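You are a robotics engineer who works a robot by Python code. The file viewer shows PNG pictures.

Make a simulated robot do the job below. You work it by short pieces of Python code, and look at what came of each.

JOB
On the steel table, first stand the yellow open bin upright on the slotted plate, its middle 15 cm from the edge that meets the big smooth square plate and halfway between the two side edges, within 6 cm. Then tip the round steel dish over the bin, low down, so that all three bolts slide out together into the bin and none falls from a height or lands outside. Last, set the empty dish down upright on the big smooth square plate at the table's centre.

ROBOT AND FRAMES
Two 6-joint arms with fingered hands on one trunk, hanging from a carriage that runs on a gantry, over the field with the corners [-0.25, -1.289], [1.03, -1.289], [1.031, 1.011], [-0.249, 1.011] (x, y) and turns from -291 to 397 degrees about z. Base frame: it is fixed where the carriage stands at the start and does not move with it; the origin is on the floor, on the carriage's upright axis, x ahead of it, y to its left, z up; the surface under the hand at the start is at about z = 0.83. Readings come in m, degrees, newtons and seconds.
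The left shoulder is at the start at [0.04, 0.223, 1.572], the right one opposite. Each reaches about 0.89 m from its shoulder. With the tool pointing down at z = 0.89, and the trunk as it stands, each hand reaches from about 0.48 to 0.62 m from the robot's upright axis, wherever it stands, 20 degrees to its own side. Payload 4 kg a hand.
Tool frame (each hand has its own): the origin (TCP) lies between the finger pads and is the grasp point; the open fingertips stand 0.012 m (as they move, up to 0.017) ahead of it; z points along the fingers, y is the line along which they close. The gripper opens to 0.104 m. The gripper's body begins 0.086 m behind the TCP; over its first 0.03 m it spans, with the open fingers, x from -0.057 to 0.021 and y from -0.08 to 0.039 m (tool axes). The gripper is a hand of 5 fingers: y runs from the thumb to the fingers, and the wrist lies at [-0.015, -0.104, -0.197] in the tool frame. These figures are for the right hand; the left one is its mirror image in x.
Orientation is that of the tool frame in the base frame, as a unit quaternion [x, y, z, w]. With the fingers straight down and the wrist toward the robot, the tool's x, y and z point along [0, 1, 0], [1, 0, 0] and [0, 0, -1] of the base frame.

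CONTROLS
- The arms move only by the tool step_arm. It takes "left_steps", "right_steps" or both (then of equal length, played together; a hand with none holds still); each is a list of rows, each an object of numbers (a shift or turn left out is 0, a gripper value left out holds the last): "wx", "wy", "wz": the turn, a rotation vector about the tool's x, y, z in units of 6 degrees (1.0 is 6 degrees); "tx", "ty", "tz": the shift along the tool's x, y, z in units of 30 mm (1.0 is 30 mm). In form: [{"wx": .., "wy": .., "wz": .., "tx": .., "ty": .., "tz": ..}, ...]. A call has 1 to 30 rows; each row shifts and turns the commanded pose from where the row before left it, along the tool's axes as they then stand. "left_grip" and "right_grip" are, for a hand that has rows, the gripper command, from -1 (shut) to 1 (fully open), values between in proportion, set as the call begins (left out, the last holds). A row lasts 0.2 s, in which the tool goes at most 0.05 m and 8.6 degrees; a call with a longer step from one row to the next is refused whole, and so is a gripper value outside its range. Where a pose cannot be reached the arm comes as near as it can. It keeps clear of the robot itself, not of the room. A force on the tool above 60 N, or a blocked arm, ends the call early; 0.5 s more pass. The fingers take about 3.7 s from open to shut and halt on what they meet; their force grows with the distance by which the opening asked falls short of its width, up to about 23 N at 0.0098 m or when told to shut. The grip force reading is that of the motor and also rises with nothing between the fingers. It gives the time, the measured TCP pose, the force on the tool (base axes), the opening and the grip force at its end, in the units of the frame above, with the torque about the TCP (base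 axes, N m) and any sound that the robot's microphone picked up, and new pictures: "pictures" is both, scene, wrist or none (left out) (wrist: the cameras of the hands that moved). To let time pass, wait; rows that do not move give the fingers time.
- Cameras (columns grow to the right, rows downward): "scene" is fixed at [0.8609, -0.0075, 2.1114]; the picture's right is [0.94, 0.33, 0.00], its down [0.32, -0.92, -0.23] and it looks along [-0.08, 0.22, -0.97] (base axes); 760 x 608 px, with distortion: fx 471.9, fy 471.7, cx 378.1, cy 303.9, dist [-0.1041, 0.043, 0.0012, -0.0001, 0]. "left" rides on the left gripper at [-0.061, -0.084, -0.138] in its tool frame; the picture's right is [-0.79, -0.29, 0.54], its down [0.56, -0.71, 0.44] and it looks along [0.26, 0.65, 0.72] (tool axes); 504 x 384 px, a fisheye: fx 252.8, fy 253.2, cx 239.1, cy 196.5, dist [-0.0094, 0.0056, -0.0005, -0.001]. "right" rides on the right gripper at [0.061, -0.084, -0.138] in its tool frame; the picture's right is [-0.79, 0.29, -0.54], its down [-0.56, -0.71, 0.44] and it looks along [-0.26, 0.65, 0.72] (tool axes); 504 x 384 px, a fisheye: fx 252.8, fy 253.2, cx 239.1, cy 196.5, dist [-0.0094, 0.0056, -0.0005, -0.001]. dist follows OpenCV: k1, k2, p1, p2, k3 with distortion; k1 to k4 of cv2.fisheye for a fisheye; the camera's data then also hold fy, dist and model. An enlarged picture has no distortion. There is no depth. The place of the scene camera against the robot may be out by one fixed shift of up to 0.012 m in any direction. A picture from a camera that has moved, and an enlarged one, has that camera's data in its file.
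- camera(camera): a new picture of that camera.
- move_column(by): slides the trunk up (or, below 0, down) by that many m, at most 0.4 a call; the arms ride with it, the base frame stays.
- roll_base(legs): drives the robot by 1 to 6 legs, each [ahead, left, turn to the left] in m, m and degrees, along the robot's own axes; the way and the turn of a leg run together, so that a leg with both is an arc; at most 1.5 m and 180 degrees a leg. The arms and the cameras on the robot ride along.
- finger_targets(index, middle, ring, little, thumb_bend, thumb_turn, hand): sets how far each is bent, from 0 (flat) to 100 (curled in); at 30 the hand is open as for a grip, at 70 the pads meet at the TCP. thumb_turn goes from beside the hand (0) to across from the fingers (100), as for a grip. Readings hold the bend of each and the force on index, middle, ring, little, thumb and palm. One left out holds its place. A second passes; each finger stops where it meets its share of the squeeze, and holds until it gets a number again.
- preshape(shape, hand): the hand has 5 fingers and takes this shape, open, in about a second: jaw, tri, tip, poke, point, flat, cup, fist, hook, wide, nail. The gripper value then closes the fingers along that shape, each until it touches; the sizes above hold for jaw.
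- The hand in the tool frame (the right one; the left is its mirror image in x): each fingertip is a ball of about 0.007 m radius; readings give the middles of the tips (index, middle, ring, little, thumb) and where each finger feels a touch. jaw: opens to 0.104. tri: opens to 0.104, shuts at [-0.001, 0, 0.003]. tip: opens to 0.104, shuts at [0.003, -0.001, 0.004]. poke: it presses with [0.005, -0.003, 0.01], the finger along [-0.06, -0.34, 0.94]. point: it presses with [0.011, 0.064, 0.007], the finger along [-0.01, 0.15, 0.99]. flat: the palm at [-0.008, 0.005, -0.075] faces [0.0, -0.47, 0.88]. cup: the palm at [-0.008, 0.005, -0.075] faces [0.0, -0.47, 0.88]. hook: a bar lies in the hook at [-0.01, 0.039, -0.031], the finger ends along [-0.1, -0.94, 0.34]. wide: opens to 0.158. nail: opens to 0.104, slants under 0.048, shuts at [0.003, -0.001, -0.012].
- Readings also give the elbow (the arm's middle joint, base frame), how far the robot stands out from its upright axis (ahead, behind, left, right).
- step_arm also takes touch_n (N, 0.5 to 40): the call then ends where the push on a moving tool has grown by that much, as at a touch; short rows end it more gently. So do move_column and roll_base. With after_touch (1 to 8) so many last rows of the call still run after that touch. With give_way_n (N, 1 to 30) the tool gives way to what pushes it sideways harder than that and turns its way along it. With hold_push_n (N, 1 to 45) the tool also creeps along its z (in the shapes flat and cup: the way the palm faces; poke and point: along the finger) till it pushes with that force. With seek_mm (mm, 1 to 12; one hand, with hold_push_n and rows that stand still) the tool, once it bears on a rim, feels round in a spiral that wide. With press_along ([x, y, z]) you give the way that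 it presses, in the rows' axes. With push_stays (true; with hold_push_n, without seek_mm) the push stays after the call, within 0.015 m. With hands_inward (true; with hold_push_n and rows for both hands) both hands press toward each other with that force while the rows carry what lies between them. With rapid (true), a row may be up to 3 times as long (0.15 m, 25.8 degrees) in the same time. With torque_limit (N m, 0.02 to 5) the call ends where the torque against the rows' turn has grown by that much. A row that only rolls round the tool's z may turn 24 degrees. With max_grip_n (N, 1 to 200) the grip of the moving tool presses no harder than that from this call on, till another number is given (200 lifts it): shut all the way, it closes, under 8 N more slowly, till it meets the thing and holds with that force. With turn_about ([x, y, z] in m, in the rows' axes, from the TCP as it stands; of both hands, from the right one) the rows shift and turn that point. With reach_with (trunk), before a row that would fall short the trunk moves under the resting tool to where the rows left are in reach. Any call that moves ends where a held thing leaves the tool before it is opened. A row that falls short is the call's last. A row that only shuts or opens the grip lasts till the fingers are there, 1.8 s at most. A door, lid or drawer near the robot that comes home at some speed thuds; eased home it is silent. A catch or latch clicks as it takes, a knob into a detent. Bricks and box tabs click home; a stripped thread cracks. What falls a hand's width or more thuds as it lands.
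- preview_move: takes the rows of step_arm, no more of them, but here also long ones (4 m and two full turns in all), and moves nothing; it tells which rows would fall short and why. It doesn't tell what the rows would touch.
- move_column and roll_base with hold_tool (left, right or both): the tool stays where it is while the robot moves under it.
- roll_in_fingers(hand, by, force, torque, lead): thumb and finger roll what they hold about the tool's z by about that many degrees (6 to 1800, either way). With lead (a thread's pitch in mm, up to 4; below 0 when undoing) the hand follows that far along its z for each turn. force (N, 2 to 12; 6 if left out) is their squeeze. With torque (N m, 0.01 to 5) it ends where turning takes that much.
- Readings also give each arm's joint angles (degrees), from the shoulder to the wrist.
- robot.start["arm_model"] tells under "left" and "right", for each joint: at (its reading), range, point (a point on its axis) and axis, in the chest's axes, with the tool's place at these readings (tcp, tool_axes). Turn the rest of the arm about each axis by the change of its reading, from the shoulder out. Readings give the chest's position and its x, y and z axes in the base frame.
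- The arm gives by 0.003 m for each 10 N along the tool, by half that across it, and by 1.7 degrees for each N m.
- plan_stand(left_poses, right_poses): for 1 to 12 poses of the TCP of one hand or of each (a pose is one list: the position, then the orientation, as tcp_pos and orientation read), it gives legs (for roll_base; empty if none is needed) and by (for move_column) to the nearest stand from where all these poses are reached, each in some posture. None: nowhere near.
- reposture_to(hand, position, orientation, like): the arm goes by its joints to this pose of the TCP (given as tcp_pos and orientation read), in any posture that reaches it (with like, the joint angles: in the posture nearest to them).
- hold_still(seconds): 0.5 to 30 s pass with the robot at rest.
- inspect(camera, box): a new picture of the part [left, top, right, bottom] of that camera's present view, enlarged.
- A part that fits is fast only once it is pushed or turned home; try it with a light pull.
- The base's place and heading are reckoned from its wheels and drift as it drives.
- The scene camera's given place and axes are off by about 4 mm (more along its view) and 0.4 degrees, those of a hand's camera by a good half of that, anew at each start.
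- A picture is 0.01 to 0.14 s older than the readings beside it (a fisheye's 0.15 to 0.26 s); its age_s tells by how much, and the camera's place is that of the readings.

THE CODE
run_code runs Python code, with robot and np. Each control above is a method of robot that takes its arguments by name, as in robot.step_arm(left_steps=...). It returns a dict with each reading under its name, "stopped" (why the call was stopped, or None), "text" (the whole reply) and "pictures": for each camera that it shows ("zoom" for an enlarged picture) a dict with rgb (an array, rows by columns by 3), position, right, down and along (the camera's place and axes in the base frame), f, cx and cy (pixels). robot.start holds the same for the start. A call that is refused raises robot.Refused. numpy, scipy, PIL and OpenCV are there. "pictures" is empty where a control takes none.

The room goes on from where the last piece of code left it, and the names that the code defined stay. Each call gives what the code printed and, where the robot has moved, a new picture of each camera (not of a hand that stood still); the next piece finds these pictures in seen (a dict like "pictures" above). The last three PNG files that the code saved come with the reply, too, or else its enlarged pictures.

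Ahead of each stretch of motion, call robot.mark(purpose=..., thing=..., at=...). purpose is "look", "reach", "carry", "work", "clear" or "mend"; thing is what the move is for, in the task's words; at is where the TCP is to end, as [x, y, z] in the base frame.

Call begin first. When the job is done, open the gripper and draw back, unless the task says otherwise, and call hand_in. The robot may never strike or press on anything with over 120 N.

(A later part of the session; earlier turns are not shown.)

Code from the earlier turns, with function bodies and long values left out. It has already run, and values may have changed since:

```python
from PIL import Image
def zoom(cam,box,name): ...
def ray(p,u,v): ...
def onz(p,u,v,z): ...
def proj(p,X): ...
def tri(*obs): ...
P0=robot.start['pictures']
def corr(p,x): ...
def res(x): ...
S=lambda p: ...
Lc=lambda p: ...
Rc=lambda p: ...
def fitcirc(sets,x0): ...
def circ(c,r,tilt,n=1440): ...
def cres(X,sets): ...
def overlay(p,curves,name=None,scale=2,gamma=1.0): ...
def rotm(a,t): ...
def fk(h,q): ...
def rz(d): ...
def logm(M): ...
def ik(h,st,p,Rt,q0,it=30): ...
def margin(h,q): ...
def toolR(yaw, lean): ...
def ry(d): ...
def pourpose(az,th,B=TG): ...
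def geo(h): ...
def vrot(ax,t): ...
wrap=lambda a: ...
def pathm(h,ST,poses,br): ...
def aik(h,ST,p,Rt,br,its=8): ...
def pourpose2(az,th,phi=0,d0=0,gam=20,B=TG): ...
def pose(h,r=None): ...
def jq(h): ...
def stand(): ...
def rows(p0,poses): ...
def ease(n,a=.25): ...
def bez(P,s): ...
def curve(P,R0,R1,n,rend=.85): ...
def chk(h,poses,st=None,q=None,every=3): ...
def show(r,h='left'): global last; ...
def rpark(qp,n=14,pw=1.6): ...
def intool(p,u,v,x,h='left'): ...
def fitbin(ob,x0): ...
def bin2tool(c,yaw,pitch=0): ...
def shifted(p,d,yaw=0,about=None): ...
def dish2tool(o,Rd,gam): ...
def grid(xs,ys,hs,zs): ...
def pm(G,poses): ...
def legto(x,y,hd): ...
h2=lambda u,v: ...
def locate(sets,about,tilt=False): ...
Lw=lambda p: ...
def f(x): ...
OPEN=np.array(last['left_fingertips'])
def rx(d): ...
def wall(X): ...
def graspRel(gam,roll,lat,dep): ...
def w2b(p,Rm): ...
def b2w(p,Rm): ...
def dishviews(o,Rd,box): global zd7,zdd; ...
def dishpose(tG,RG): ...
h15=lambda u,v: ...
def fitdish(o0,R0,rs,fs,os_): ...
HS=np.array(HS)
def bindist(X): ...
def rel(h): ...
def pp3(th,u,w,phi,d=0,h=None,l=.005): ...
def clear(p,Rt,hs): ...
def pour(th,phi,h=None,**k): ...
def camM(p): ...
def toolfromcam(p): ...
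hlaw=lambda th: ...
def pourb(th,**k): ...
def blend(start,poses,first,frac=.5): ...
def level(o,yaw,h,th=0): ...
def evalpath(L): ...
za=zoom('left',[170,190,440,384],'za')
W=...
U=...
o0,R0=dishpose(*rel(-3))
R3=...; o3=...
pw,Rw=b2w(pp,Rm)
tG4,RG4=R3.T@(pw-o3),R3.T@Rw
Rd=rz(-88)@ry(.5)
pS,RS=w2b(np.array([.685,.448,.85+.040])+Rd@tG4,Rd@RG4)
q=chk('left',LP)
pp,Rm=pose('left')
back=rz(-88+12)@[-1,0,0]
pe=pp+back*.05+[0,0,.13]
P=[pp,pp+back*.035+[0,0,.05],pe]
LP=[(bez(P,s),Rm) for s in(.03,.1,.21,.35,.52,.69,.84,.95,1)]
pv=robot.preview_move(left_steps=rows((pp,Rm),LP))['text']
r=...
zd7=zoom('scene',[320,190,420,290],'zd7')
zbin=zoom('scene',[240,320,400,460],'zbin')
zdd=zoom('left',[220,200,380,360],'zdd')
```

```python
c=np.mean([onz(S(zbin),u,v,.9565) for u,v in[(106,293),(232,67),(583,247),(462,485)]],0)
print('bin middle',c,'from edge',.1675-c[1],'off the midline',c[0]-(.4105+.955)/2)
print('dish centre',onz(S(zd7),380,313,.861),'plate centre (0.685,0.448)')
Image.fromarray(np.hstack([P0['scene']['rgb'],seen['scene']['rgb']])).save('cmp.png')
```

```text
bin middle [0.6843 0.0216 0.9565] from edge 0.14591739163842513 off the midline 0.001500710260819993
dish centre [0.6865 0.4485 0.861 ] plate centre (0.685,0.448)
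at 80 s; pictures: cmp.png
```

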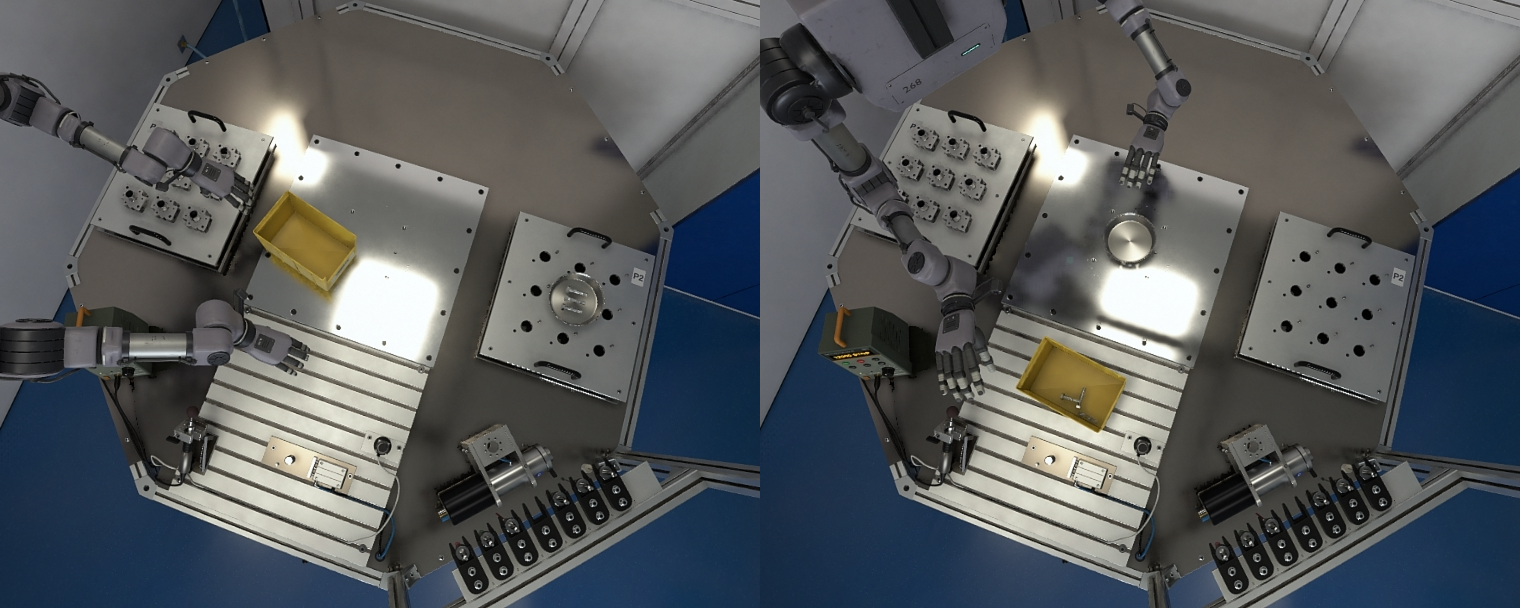

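Request:
hand_in()

```text
Handed in.
```

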